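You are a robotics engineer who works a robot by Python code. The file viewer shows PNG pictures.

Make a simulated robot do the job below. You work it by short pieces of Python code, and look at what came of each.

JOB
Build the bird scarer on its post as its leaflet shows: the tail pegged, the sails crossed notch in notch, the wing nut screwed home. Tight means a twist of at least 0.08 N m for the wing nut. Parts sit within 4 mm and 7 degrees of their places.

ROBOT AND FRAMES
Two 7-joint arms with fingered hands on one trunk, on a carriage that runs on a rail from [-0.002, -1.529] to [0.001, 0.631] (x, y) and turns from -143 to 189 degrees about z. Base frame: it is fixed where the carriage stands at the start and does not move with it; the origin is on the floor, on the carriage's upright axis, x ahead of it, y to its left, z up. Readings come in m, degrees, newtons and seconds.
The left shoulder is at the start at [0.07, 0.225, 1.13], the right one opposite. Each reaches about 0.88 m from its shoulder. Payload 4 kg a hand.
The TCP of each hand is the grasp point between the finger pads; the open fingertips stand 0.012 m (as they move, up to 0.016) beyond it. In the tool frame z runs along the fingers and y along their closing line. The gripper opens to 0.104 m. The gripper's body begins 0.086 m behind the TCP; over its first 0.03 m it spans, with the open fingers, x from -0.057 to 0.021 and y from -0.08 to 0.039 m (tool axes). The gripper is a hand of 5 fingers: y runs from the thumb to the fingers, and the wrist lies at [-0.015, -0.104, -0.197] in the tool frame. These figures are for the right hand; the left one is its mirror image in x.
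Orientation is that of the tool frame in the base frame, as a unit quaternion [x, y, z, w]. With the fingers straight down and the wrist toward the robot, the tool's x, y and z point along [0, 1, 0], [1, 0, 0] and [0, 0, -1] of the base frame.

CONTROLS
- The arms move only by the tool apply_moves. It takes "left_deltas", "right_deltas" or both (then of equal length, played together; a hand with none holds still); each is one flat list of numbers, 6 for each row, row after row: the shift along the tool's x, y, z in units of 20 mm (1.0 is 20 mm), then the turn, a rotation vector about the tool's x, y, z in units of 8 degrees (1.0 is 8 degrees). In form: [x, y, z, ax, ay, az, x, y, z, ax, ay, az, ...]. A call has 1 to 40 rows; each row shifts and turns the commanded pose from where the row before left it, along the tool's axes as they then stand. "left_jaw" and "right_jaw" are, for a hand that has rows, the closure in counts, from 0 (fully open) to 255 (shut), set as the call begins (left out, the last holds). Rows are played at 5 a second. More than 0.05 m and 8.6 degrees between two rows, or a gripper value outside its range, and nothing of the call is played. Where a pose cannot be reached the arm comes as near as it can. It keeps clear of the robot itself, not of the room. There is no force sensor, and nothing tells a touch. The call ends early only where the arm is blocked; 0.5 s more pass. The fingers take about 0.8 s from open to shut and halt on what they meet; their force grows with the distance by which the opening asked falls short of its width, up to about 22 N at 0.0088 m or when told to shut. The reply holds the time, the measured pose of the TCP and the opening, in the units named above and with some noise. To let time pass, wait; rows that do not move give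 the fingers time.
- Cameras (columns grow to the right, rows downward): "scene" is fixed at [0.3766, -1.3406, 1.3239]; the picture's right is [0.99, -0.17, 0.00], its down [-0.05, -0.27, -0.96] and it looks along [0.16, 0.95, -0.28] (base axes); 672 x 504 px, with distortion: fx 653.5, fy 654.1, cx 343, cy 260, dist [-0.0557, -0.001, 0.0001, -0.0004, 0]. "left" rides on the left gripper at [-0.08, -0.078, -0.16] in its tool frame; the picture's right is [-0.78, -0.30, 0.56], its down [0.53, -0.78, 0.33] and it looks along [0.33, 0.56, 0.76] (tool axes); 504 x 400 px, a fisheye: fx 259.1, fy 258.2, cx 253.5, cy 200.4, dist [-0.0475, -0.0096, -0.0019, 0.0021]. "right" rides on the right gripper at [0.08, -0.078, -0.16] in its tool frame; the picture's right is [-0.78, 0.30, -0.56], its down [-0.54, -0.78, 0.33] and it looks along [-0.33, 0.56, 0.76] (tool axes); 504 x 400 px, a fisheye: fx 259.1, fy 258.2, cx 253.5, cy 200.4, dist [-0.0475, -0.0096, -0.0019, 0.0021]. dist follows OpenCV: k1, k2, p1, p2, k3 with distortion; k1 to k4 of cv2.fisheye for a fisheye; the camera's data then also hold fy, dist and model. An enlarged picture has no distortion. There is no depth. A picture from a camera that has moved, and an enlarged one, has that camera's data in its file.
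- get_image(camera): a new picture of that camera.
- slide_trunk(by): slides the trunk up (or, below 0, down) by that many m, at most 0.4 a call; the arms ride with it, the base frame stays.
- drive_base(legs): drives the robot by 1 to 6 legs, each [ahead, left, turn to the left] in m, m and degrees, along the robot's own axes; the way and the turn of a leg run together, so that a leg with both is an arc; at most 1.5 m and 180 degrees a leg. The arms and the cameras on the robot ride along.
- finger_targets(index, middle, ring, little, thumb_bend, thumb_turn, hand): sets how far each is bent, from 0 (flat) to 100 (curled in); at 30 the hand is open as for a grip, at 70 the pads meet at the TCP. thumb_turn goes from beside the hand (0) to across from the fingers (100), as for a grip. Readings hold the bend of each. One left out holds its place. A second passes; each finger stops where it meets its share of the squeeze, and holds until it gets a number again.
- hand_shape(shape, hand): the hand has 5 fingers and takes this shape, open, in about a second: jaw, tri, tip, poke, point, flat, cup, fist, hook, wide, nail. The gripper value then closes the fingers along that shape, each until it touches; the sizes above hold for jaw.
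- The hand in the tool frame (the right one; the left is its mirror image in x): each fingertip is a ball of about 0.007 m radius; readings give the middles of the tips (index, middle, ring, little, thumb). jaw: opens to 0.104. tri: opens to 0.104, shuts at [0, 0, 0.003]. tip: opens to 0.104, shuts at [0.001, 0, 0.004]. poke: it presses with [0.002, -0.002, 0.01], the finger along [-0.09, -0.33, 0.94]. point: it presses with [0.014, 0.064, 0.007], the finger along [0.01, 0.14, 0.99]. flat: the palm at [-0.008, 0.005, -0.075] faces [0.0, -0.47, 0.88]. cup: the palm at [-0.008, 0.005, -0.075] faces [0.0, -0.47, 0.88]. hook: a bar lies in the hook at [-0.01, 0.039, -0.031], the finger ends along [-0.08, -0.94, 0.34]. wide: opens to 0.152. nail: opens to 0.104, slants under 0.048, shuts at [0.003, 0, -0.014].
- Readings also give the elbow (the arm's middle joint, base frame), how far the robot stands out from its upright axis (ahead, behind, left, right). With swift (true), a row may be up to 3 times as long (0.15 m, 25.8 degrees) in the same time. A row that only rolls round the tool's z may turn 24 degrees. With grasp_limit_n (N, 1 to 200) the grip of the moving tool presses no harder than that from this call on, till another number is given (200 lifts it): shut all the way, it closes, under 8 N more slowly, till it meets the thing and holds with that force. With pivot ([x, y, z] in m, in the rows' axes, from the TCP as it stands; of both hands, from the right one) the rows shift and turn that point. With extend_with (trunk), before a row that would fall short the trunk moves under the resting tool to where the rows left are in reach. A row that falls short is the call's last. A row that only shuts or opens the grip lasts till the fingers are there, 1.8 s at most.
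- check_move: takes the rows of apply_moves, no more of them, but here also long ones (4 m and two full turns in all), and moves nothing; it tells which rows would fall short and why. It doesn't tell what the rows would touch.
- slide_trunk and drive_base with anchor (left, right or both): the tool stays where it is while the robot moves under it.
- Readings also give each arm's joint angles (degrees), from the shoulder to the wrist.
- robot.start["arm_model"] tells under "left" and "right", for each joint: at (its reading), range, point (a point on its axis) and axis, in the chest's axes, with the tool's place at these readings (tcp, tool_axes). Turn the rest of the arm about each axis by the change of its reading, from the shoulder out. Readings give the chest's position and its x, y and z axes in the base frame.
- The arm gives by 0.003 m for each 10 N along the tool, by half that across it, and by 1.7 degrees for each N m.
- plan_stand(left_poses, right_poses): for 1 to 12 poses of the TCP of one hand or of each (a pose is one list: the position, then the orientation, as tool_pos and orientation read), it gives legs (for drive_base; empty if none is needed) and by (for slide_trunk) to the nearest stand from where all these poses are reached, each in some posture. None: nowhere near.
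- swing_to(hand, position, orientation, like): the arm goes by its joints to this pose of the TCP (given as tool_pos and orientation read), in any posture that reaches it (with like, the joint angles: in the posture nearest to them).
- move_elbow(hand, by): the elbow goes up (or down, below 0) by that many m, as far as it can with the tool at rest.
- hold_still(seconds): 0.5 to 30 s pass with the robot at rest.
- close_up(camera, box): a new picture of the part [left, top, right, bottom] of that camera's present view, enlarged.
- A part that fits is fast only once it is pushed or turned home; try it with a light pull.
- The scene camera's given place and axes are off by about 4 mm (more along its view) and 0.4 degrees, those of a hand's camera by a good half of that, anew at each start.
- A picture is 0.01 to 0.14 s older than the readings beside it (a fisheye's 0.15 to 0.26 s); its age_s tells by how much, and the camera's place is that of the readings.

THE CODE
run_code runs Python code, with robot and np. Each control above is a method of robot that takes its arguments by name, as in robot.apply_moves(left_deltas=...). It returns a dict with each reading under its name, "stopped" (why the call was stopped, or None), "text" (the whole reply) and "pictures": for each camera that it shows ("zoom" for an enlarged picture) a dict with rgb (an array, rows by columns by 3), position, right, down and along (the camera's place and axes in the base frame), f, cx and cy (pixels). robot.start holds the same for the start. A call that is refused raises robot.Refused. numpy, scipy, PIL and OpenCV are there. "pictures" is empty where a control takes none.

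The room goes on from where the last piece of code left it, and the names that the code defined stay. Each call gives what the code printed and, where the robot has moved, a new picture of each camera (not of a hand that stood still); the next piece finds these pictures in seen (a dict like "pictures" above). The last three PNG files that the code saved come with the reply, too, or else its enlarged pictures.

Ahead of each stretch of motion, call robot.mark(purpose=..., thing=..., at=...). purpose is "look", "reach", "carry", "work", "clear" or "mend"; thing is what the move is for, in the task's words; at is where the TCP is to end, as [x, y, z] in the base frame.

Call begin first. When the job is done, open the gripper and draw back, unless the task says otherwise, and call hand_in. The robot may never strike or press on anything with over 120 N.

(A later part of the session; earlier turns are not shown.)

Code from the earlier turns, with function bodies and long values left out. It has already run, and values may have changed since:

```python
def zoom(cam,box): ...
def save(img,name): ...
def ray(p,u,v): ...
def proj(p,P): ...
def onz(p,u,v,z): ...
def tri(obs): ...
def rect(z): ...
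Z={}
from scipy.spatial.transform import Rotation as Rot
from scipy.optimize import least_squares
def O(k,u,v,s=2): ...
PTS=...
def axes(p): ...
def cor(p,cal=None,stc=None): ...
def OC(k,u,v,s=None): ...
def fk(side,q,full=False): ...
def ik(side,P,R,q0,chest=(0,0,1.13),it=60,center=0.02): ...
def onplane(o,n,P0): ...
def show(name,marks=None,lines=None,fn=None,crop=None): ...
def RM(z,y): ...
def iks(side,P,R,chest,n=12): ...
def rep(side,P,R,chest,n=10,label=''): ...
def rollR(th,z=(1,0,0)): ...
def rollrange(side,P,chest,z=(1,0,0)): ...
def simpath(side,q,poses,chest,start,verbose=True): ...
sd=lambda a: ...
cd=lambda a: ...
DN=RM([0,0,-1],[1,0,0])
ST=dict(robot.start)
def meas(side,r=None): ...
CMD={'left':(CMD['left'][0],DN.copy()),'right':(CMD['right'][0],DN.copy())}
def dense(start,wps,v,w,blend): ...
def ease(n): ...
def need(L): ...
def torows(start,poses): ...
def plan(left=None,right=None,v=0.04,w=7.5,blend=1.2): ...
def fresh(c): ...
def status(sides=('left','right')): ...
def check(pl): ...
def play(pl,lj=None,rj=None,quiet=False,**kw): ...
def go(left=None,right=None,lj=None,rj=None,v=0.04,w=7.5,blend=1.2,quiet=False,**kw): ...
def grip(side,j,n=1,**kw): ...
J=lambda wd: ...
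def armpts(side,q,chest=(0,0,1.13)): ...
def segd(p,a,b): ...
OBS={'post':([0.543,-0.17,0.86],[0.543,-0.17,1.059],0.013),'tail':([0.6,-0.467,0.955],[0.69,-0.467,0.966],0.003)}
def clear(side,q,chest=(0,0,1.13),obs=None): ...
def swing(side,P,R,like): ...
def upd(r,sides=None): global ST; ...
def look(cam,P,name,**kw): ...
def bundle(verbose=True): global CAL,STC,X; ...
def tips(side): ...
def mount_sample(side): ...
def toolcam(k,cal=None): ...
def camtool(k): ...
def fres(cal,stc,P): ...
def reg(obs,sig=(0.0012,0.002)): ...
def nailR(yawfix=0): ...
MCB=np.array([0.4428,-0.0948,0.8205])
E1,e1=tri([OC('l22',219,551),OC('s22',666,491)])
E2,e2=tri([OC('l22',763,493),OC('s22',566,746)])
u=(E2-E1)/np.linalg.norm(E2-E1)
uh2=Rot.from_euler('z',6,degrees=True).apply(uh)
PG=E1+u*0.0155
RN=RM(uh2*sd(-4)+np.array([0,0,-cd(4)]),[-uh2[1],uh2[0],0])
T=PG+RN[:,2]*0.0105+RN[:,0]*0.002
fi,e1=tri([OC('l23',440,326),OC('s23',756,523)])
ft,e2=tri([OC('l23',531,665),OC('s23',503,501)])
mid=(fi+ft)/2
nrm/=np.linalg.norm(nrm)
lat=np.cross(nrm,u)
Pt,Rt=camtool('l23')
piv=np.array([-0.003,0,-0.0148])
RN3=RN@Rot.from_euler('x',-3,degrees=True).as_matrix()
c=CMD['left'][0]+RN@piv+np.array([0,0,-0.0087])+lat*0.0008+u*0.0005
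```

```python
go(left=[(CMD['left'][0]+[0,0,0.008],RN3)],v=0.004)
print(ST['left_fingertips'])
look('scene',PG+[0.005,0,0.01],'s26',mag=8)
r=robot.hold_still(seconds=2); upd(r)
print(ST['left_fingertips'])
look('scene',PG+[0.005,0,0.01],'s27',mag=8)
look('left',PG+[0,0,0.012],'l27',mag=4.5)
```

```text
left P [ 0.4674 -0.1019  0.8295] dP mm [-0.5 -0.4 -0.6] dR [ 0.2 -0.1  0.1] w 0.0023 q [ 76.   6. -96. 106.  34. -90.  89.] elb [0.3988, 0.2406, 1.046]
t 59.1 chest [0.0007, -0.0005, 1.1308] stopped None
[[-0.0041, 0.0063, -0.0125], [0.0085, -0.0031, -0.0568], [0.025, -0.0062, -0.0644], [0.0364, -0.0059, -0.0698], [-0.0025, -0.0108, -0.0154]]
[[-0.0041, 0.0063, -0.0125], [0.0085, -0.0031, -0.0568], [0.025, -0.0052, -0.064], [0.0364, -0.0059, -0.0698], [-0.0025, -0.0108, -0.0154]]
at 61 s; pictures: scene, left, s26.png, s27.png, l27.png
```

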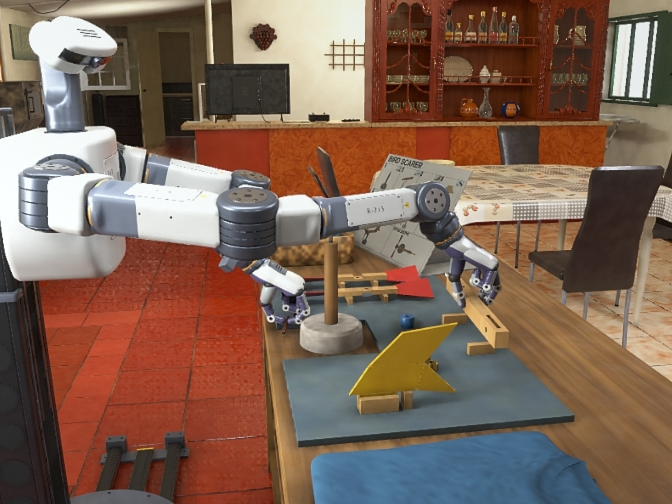

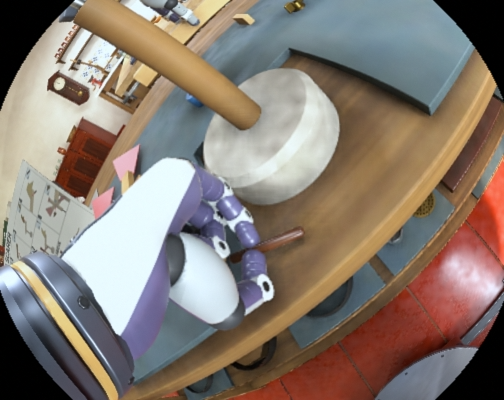

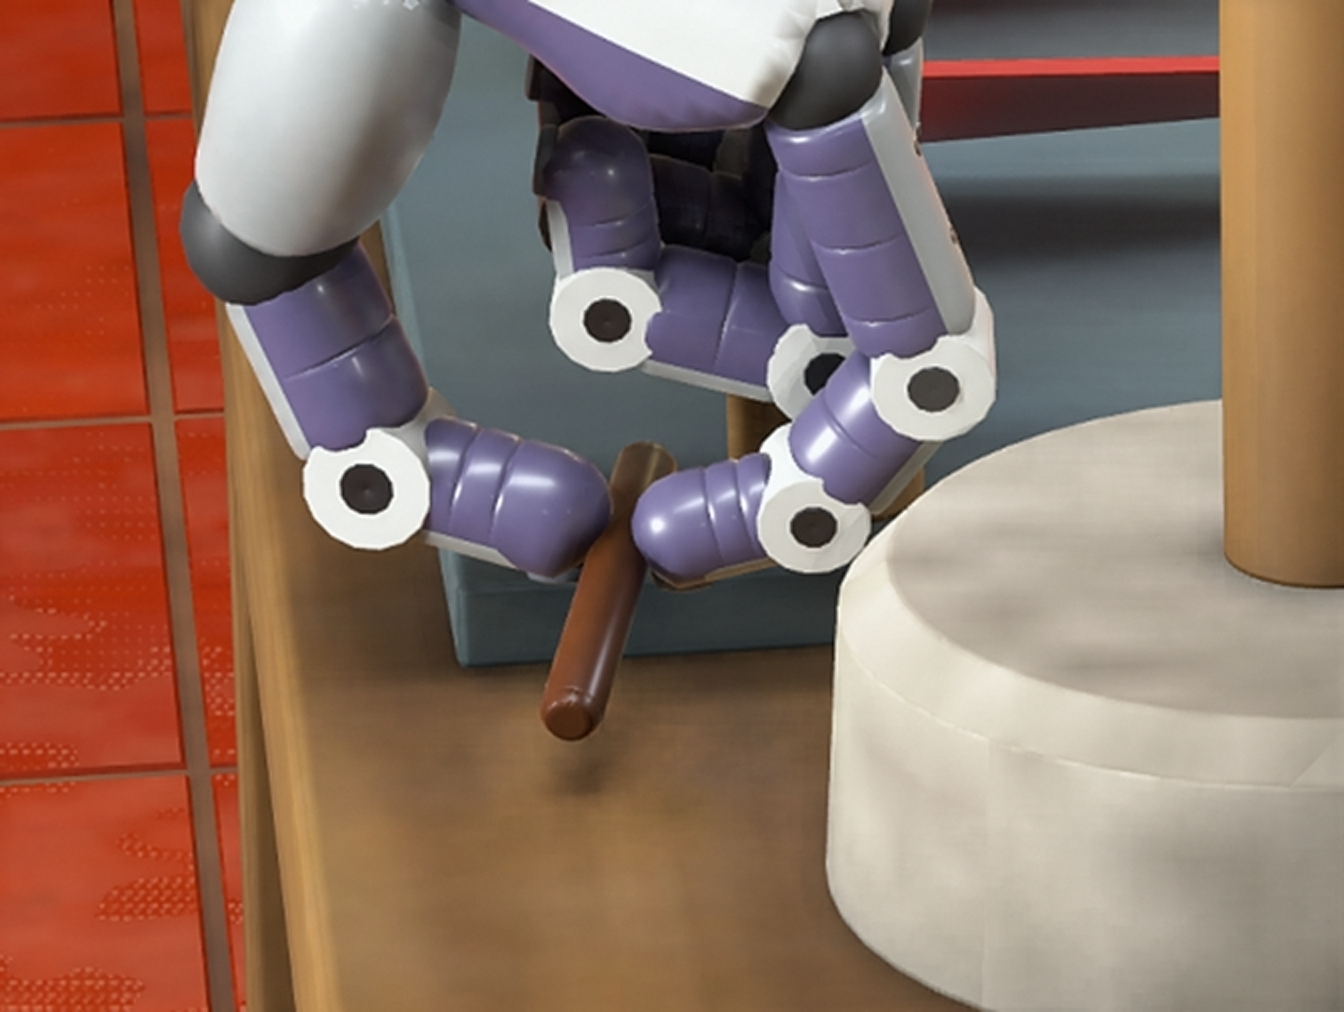

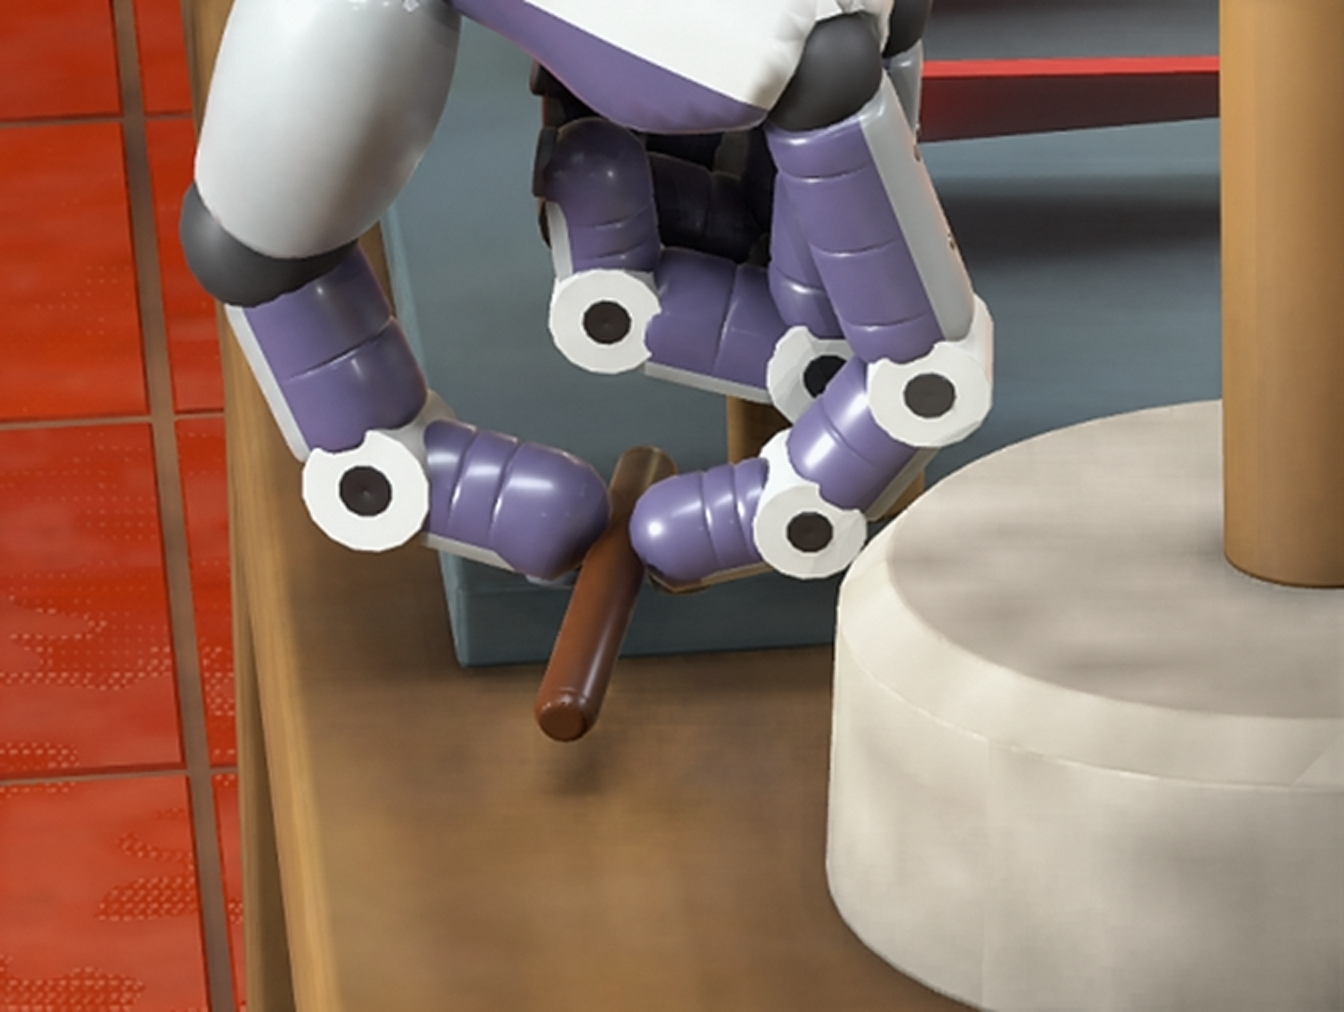

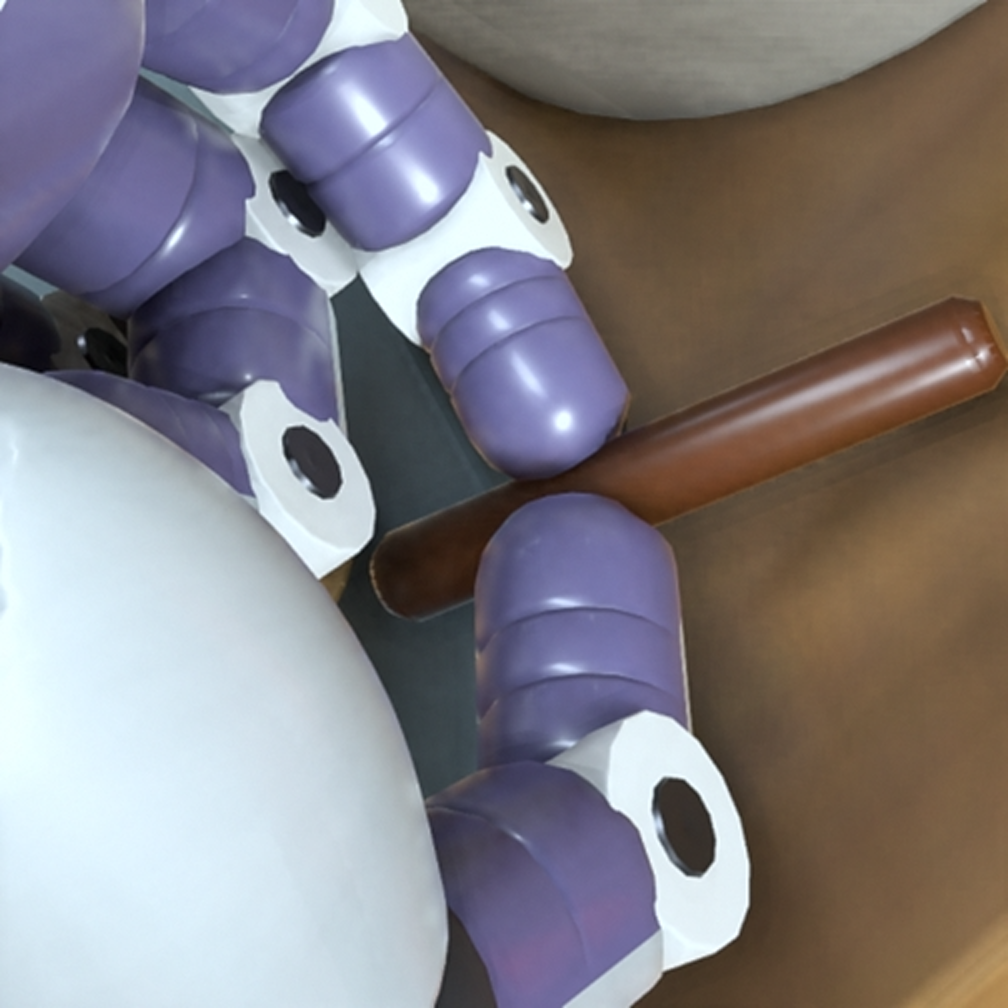

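```python
def betaR(b): return RM([sd(b),0,-cd(b)],[cd(b),0,sd(b)])
def yawR(a): return Rot.from_euler('z',a,degrees=True).as_matrix()@DN
PIN=X['pin_top'].copy(); print(PIN,X['post_top'])
RB=yawR(91)
PB=np.array([PIN[0]+0.056,PIN[1]+0.001,1.093])
PL0=CMD['left'][0].copy()
pl=plan(left=[(PL0+[0,0.005,0.05],RN3),([0.52,-0.02,0.93],betaR(10)),([0.68,0.05,0.97],betaR(40)),([0.68,0.05,0.9701],betaR(40))],
        right=[([0.795,-0.236,1.00],DN),([0.74,-0.236,1.11],yawR(25)),([0.64,-0.21,1.115],yawR(70)),(PB+[0,0,0.015],RB),(PB,RB)],v=0.028,w=6)
print(len(pl['left']))
for (a,Ra),(b,Rb) in zip(pl['left'],pl['right']):
    tip=b+Rb@np.array([0.178,0,0.0]); cam=a+Ra@np.array([-0.08,-0.078,-0.16])
    dpin=segd(PIN,b+Rb@np.array([-0.17,0,0.02]),b+Rb@np.array([0.178,0,0.02]))
    print(a.round(3),b.round(3),'tip-cam %.3f'%segd(cam,b,tip),'pin %.3f'%dpin,'cam-post %.3f'%segd(cam,*OBS['post'][:2]))
check(pl)
```

```text
[ 0.545  -0.1708  1.0575] [ 0.5451 -0.1707  1.0196]
21
[ 0.468 -0.101  0.839] [ 0.803 -0.234  0.925] tip-cam 0.443 pin 0.299 cam-post 0.179
[ 0.468 -0.099  0.856] [ 0.8   -0.235  0.952] tip-cam 0.439 pin 0.284 cam-post 0.179
[ 0.471 -0.093  0.87 ] [ 0.796 -0.235  0.979] tip-cam 0.431 pin 0.270 cam-post 0.176
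[ 0.475 -0.086  0.882] [ 0.79  -0.236  1.005] tip-cam 0.416 pin 0.252 cam-post 0.172
[ 0.482 -0.076  0.893] [ 0.78  -0.236  1.03 ] tip-cam 0.390 pin 0.231 cam-post 0.167
[ 0.49  -0.064  0.901] [ 0.768 -0.236  1.054] tip-cam 0.353 pin 0.205 cam-post 0.161
[ 0.498 -0.052  0.909] [ 0.756 -0.236  1.079] tip-cam 0.314 pin 0.181 cam-post 0.155
[ 0.507 -0.04   0.917] [ 0.743 -0.235  1.098] tip-cam 0.277 pin 0.158 cam-post 0.151
[ 0.517 -0.029  0.924] [ 0.731 -0.233  1.109] tip-cam 0.239 pin 0.135 cam-post 0.147
[ 0.529 -0.019  0.93 ] [ 0.718 -0.23   1.111] tip-cam 0.202 pin 0.113 cam-post 0.144
[ 0.542 -0.011  0.935] [ 0.705 -0.227  1.112] tip-cam 0.167 pin 0.091 cam-post 0.141
[ 0.556 -0.004  0.939] [ 0.692 -0.223  1.112] tip-cam 0.135 pin 0.072 cam-post 0.138
[0.572 0.003 0.943] [ 0.679 -0.22   1.113] tip-cam 0.110 pin 0.055 cam-post 0.136
[0.587 0.009 0.947] [ 0.666 -0.217  1.114] tip-cam 0.094 pin 0.044 cam-post 0.134
[0.602 0.016 0.95 ] [ 0.653 -0.213  1.114] tip-cam 0.094 pin 0.038 cam-post 0.133
[0.617 0.022 0.954] [ 0.641 -0.207  1.114] tip-cam 0.105 pin 0.037 cam-post 0.133
[0.632 0.029 0.958] [ 0.629 -0.199  1.113] tip-cam 0.122 pin 0.036 cam-post 0.133
[0.647 0.036 0.962] [ 0.618 -0.188  1.111] tip-cam 0.138 pin 0.034 cam-post 0.135
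[0.663 0.042 0.966] [ 0.608 -0.178  1.107] tip-cam 0.147 pin 0.030 cam-post 0.138
[0.674 0.047 0.969] [ 0.602 -0.17   1.103] tip-cam 0.151 pin 0.025 cam-post 0.141
[0.68 0.05 0.97] [ 0.601 -0.17   1.093] tip-cam 0.150 pin 0.016 cam-post 0.142
every row is in reach
left fingertips at the last pose, as now bent (base frame): [[0.675, 0.046, 0.985], [0.64, 0.059, 1.013], [0.634, 0.075, 1.017], [0.629, 0.086, 1.019], [0.66, 0.047, 0.976]]
right fingertips at the last pose, as now bent (base frame): [[0.593, -0.154, 1.089], [0.611, -0.155, 1.089], [0.626, -0.174, 1.159], [0.638, -0.175, 1.164], [0.601, -0.188, 1.09]]
at 61 s; pictures: scene
```

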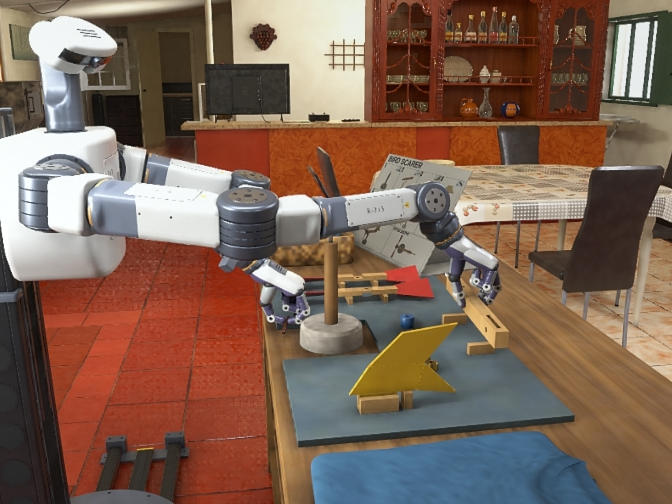

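```python
robot.mark(purpose='carry',thing='beam',at=[0.601,-0.17,1.04])
play(pl)
look('scene',PIN+[-0.01,0,0.01],'s30a',mag=6)
look('scene',[0.70,-0.17,1.08],'s30b',mag=6)
look('right',PIN+[0,0,-0.01],'r30',mag=3,marks=[X['post_top'],X['pin_top']])
```

```text
left P [0.6783 0.049  0.9712] dP mm [-1.7 -1.   1.1] dR [-0.1 -0.3  0. ] w 0.0013 q [ 84.  28. -96. 104.   4. -75.  94.] elb [0.3767, 0.3669, 1.0973]
right P [ 0.6009 -0.1724  1.0917] dP mm [-0.1 -2.6 -1.3] dR [ 0.1  0.2 -0.1] w 0.0174 q [ 90.  34. -59.  67. 109. -97. -51.] elb [0.3619, -0.4025, 1.1415]
t 65.8 chest [-0.0011, -0.0004, 1.1304] stopped None
at 66 s; pictures: scene, right, left, s30a.png, s30b.png, r30.png
```

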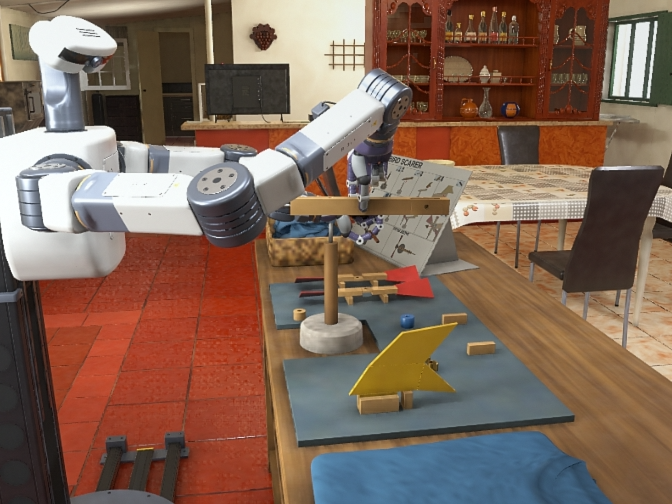

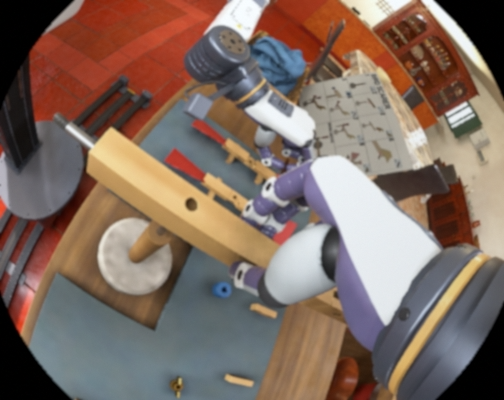

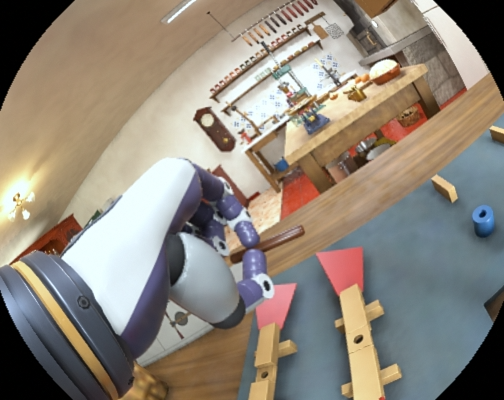

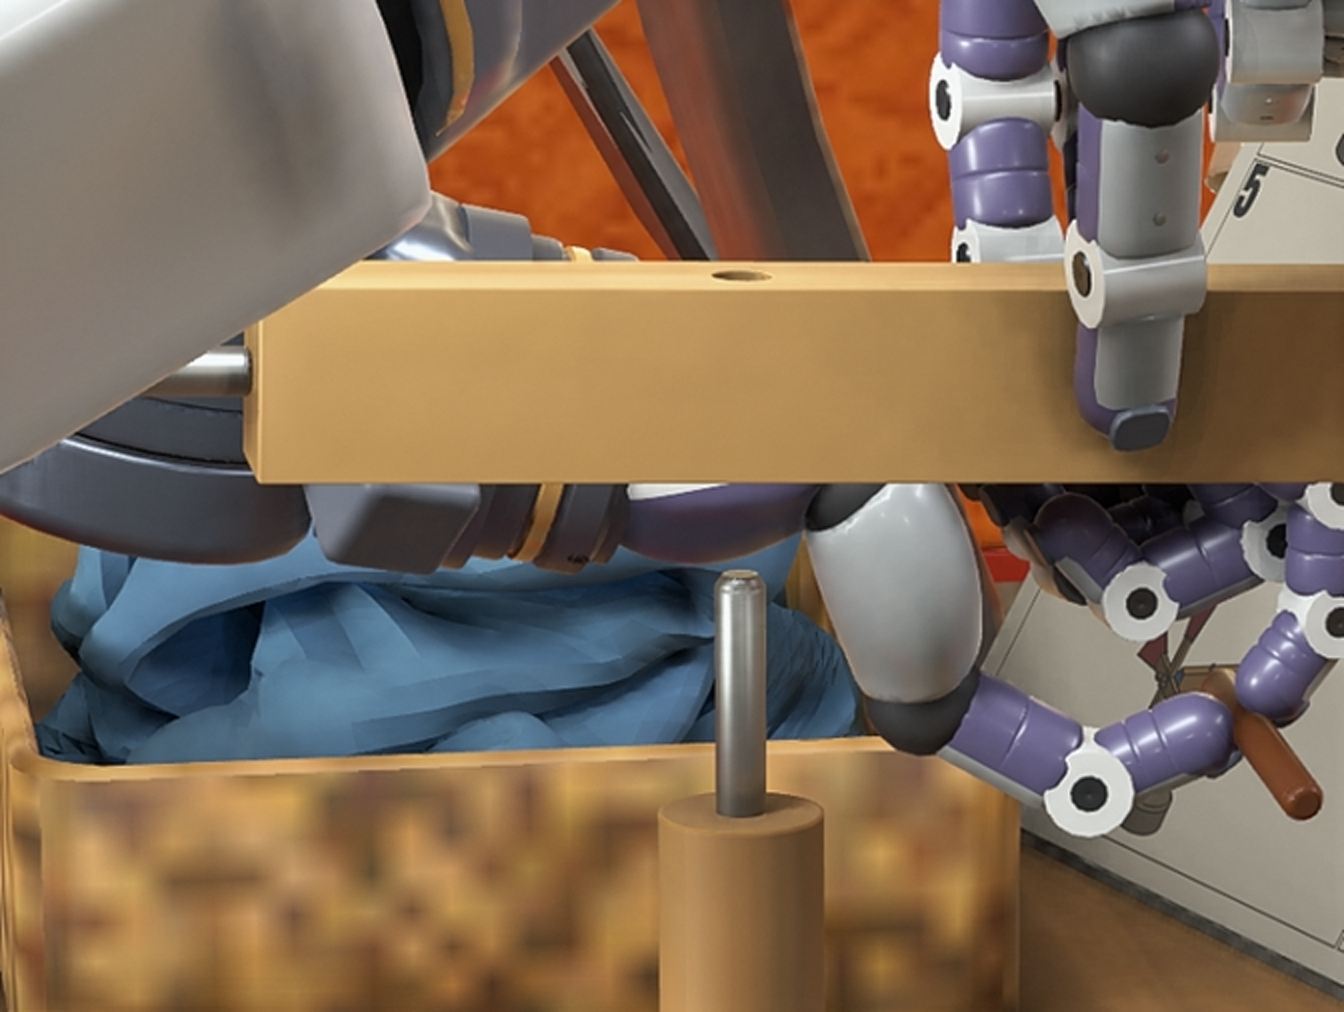

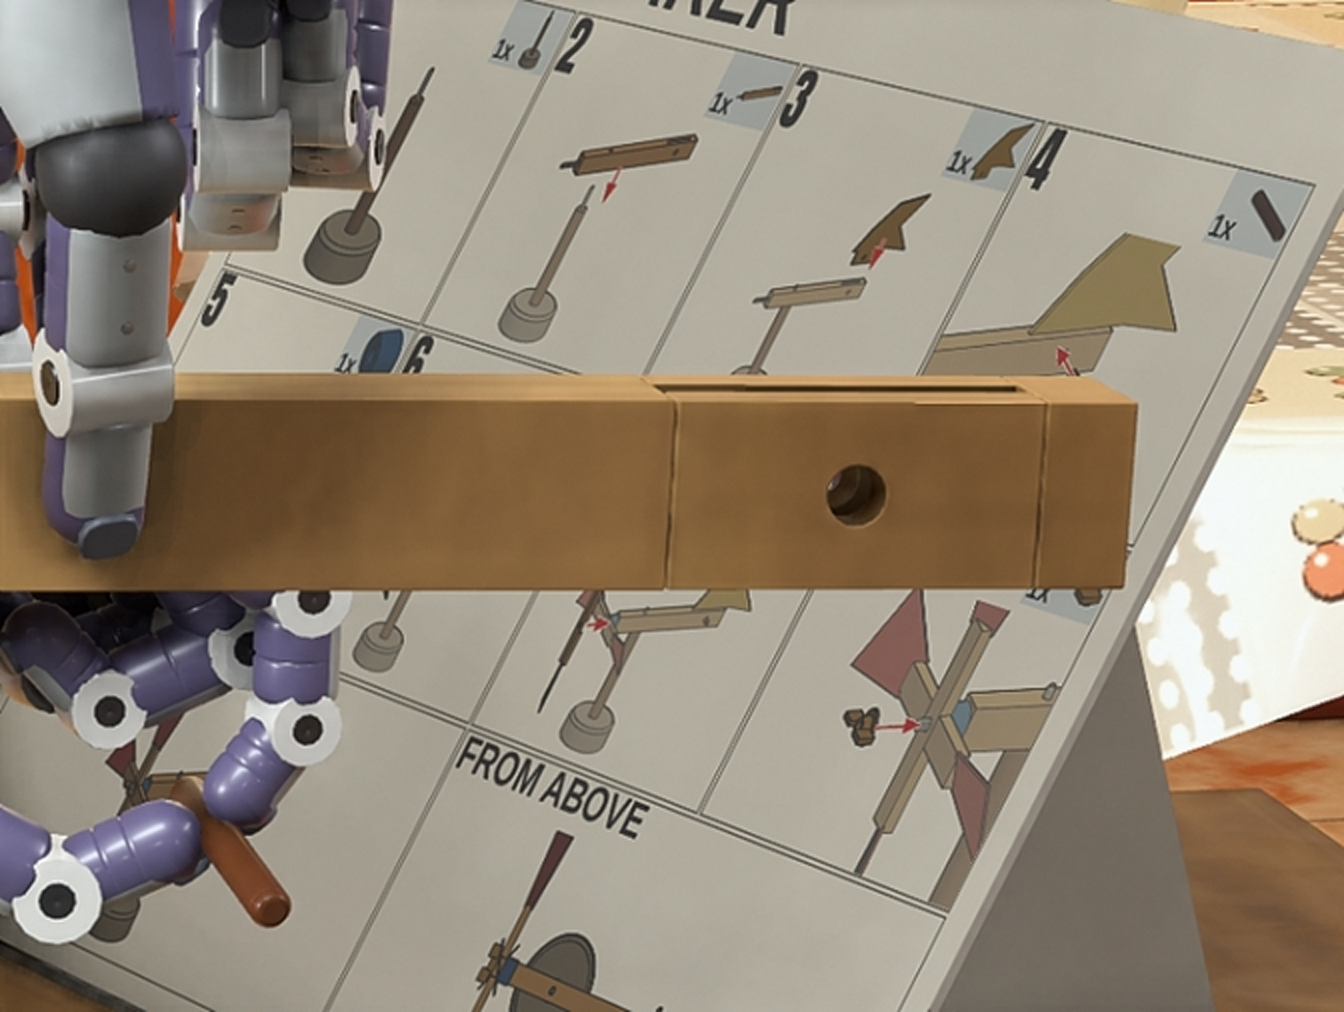

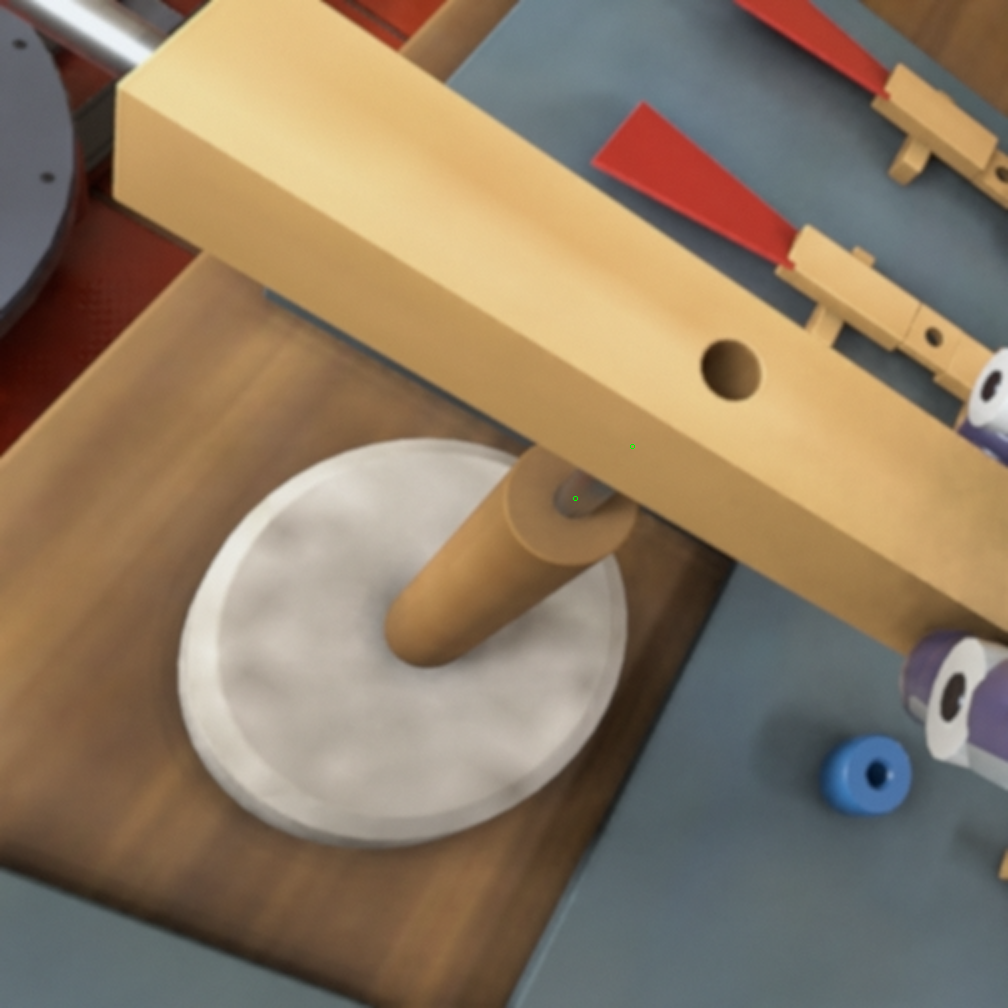

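```python
for n,o in dict(post_top=('r30',573,499.5),spacer=('r30',877,774),sailB=('r30',933,337),sB_t3=('r30',592,162),sB_t4=('r30',643,102)).items(): PTS[n].append(o)
PTS['pin_top'].append(('s30a',740,576)); PTS['post_top'].append(('s30a',741,813))
for n in ('beam_hole','beam_fl','beam_fr','beam_flb'): pass
STP=np.array([.001]*3+[.0015]*3)
bundle()
PIN=X['pin_top'].copy(); print(PIN,X['post_top'])
def fitpose(obs,P0,R0,prior=None):
    def res(x):
        R=Rot.from_rotvec(x[3:]).as_matrix()@R0; P=P0+x[:3]; r=[]
        for k,u,v,l in obs: r+=list((proj(cor(Z[k]),P+R@np.array(l))[0]+.5)*2-.5-[u,v])
        if prior is not None: r+=list(1.5*x/np.array(prior))
        return np.array(r)
    s=least_squares(res,np.zeros(6),x_scale=0.001)
    R=Rot.from_rotvec(s.x[3:]).as_matrix()@R0
    print('fit',P0+s.x[:3],'rot',Rot.from_matrix(R).as_rotvec(degrees=True).round(2),'res',res(s.x)[:2*len(obs)].round(1))
    return P0+s.x[:3],R
BM=dict(hole=(0,0,.015),nnb=(-.075,-.012,-.015),nnt=(-.075,-.012,.015),nfb=(-.075,.012,-.015),nft=(-.075,.012,.015),ent=(.225,-.012,.015),enb=(.225,-.012,-.015),eft=(.225,.012,.015),efb=(.225,.012,-.015),side=(.18,-.012,0),sidef=(.18,.012,0))
Pb,Rb=fitpose([('s30a',741,275,BM['hole']),('s30a',260,483,BM['nnb']),('s30a',244,455,BM['nfb']),('s30b',1137,403,BM['ent']),('s30b',1124,588,BM['enb']),('s30b',1100,377,BM['eft']),('s30b',856,494,BM['side']),
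 ('r30',731,369,BM['hole']),('r30',118,84,BM['nnt']),('r30',113,197,BM['nnb'])],PIN+[0,0,0.03],np.eye(3))
print('bottom hole - pin',Pb+Rb@[0,0,-.015]-PIN); print(camtool('r30')[0]-CMD['right'][0])
```

```text
res lf_m s1 [ 2.7 -2.1]
cost 39.259701536134955
scene [ 3.2 -0.6 -4.8] [-0.03 -0.38 -0.08]
left [-0.2 -3.   2.3] [0.07 0.07 0.13]
right [-0.6 -1.2  1.4] [ 0.02  0.14 -0.17]
   left0 [0.8 0.6 0.3] [-0.05 -0.    0.03]
   left5 [-1.6 -0.7  0.4] [0.06 0.01 0.01]
   left6 [ 0.1 -0.  -0.4] [-0.    0.   -0.01]
   right0 [ 0.8  0.9 -0.2] [-0.01  0.02 -0.05]
   right26 [ 0.3 -0.2 -0.1] [0.01 0.1  0.  ]
   right4 [-0.2  0.9  0.3] [-0.04 -0.06 -0.01]
   right7 [0.1 0.5 0.1] [-0.02 -0.    0.02]
[ 0.5451 -0.1707  1.0575] [ 0.5451 -0.1706  1.0196]
fit [ 0.5449 -0.1729  1.0901] rot [-1.14  1.98  0.3 ] res [ 1.3 -0.3 -2.3 -0.2 -0.  -1.4  3.6 -1.8  3.   1.4 -7.6 -0.5  2.   1.3 -3.2 -0.4  0.6 -0.3  1.5  1.1]
bottom hole - pin [-0.0006 -0.0024  0.0177]
[-0.0002 -0.0023  0.0005]
at 66 s; pictures: none, as the robot has not moved
```

```python
def rigid(side,pivot,dR,dP):
    P,R=CMD[side]; return (np.array(pivot)+dR@(P-np.array(pivot))+np.array(dP),dR@R)
hb=Pb+Rb@[0,0,-.015]
dR=Rot.from_rotvec([0.8,-1.9,-0.3],degrees=True).as_matrix()
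go(right=[rigid('right',hb,dR,PIN+[0,0,0.002]-hb)],v=0.008)
look('scene',PIN+[-0.01,0,0.01],'s31a',mag=6)
look('scene',[0.70,-0.17,1.08],'s31b',mag=6,sv=False)
look('right',PIN+[0,0,-0.01],'r31',mag=3,marks=[X['post_top'],X['spacer']])
show('s31b',crop=(500,300,1344,800))
```

```text
right P [ 0.6006 -0.1692  1.0797] dP mm [-0.5 -1.2  0.5] dR [ 0.   0.2 -0.2] w 0.0174 q [ 88.  35. -59.  70. 108. -94. -51.] elb [0.3553, -0.4074, 1.1323]
t 66.7 chest [-0.001, -0.0003, 1.1304] stopped None
at 67 s; pictures: scene, right, s31a.png, r31.png, s31b.png
```

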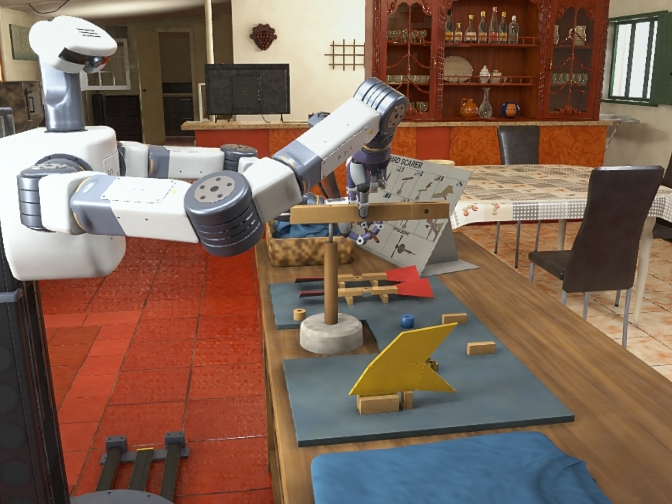

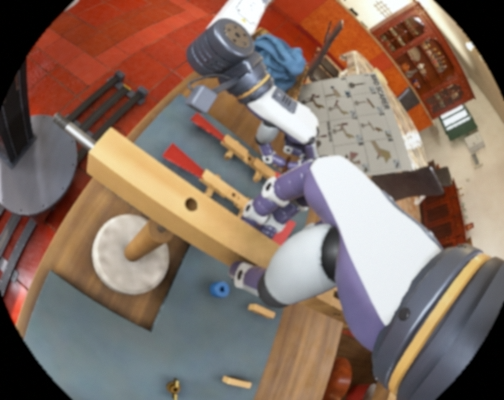

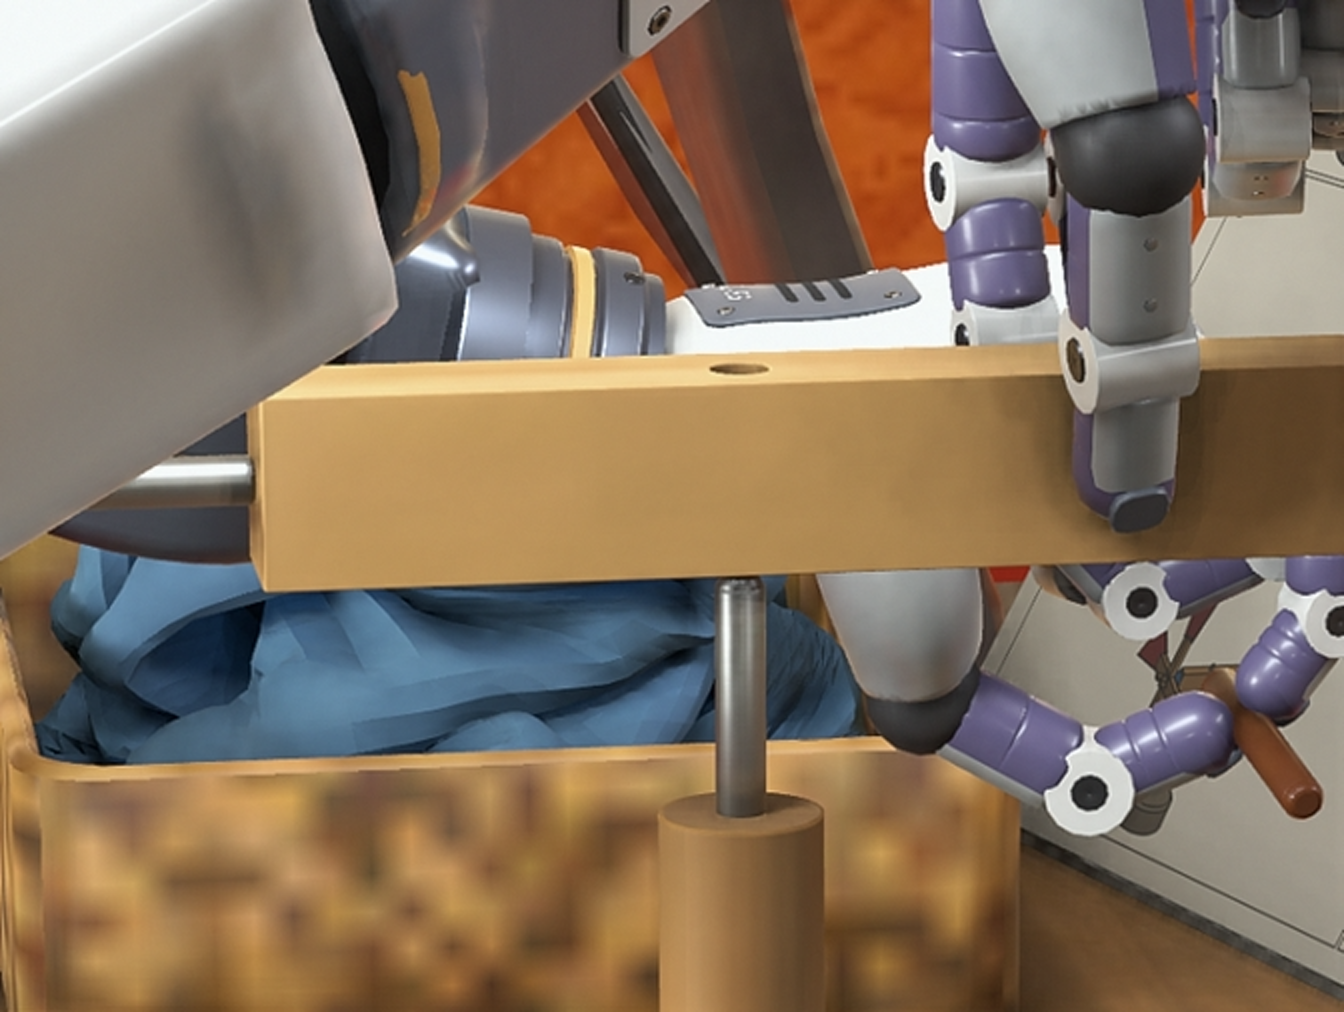

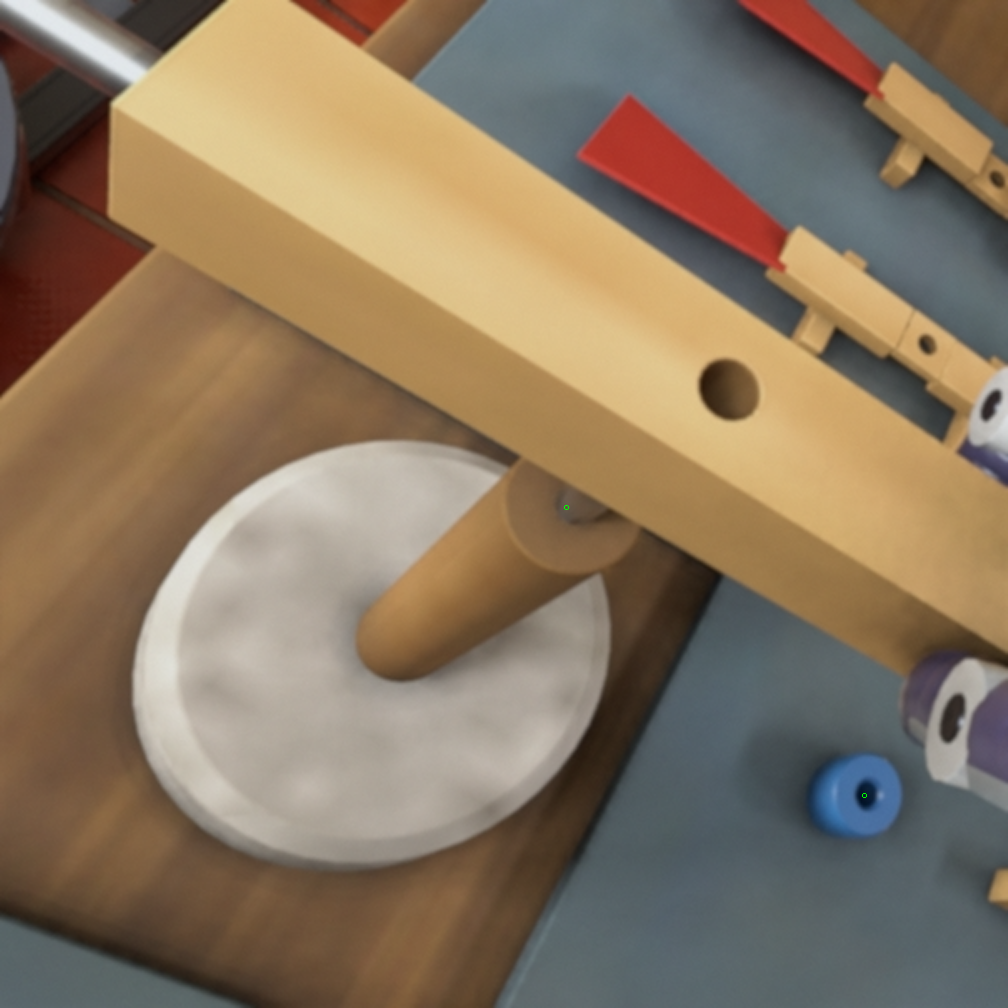

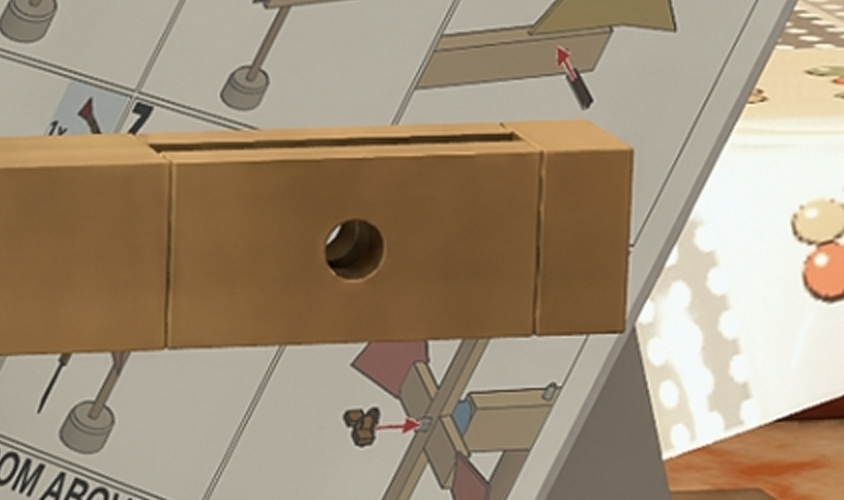

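```python
reg([('r31',574,502,X['post_top']),('r31',867,795,X['spacer']),('r31',927,344,X['sailB']),('r31',578,156,X['sB_t3'])])
Pb,Rb=fitpose([('s31a',739,369,BM['hole']),('s31a',266,591,BM['nnb']),('s31a',249,560,BM['nfb']),('s31a',262,402,BM['nnt']),('s31b',1133,450,BM['ent']),('s31b',1124,632,BM['enb']),('s31b',854,549,BM['side']),
 ('r31',729,389,BM['hole']),('r31',112,102,BM['nnt']),('r31',108,217,BM['nnb'])],PIN+[0,0,0.02],np.eye(3))
hb=Pb+Rb@[0,0,-.015]; print(hb-PIN)
```

```text
reg right27 [-0.4  1.  -1.3] [ 0.15 -0.15 -0.09] res [ 0.6  1.6  1.2 -0.3 -1.  -0.6 -1.8 -1.7]
fit [ 0.5455 -0.1709  1.0751] rot [0.37 0.13 0.7 ] res [ 2.9  0.1  0.4  3.8  2.5 -0.3  0.5 -1.2  0.5 -2.3  0.3  1.7  0.5  1.5  2.  -3.3 -3.1 -0.5 -0.7 -1.7]
[ 0.0004 -0.0001  0.0027]
at 67 s; pictures: none, as the robot has not moved
```

```python
P0,R0=CMD['right']; P0=P0+[-0.0003,0.0001,0]
go(right=[(P0+[0,0,-0.012],R0)],v=0.004,quiet=True)
d=meas('right')[0]-CMD['right'][0]; print(d)
look('scene',PIN+[-0.01,0,0.01],'s32a',mag=6)
```

```text
[ 0.0003 -0.0005  0.0001]
at 68 s; pictures: scene, right, s32a.png
```

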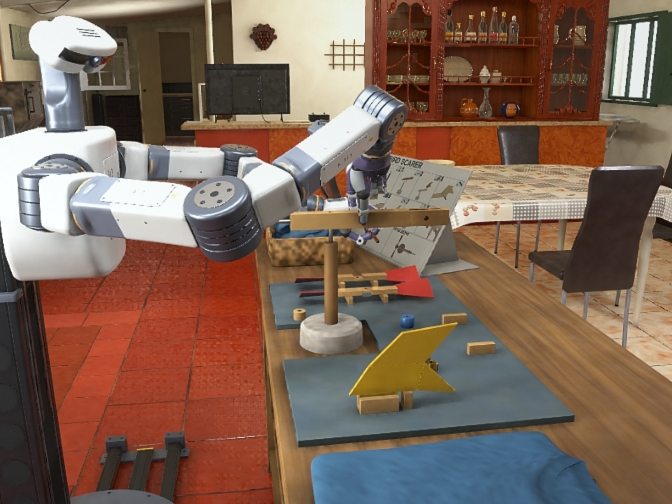

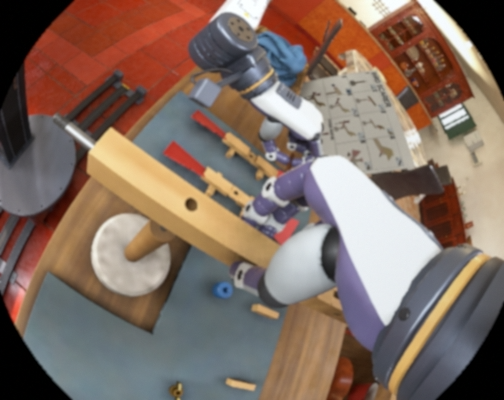

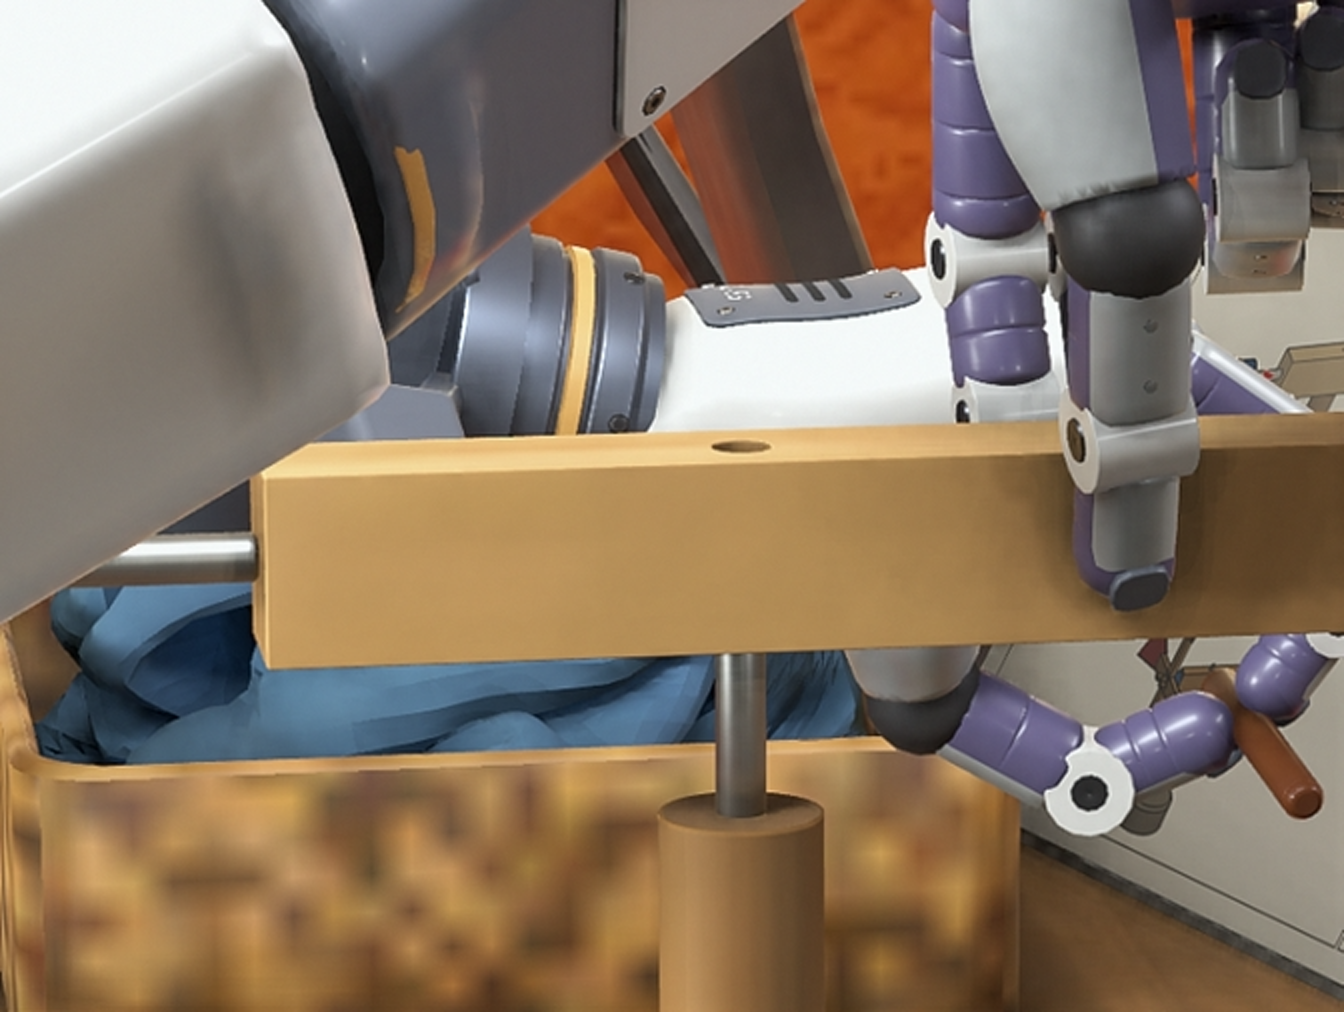

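```python
go(right=[(P0+[0,0,-0.0412],R0)],v=0.008)
look('scene',PIN+[-0.01,0,0.01],'s33a',mag=6)
```

```text
right P [ 0.5999 -0.1681  1.0387] dP mm [-0.9 -0.2  0.7] dR [ 0.   0.2 -0.2] w 0.0174 q [ 83.  37. -59.  74. 107. -91. -52.] elb [0.3533, -0.4132, 1.1092]
t 69.3 chest [-0.0008, -0.0003, 1.1304] stopped None
at 69 s; pictures: scene, right, s33a.png
```

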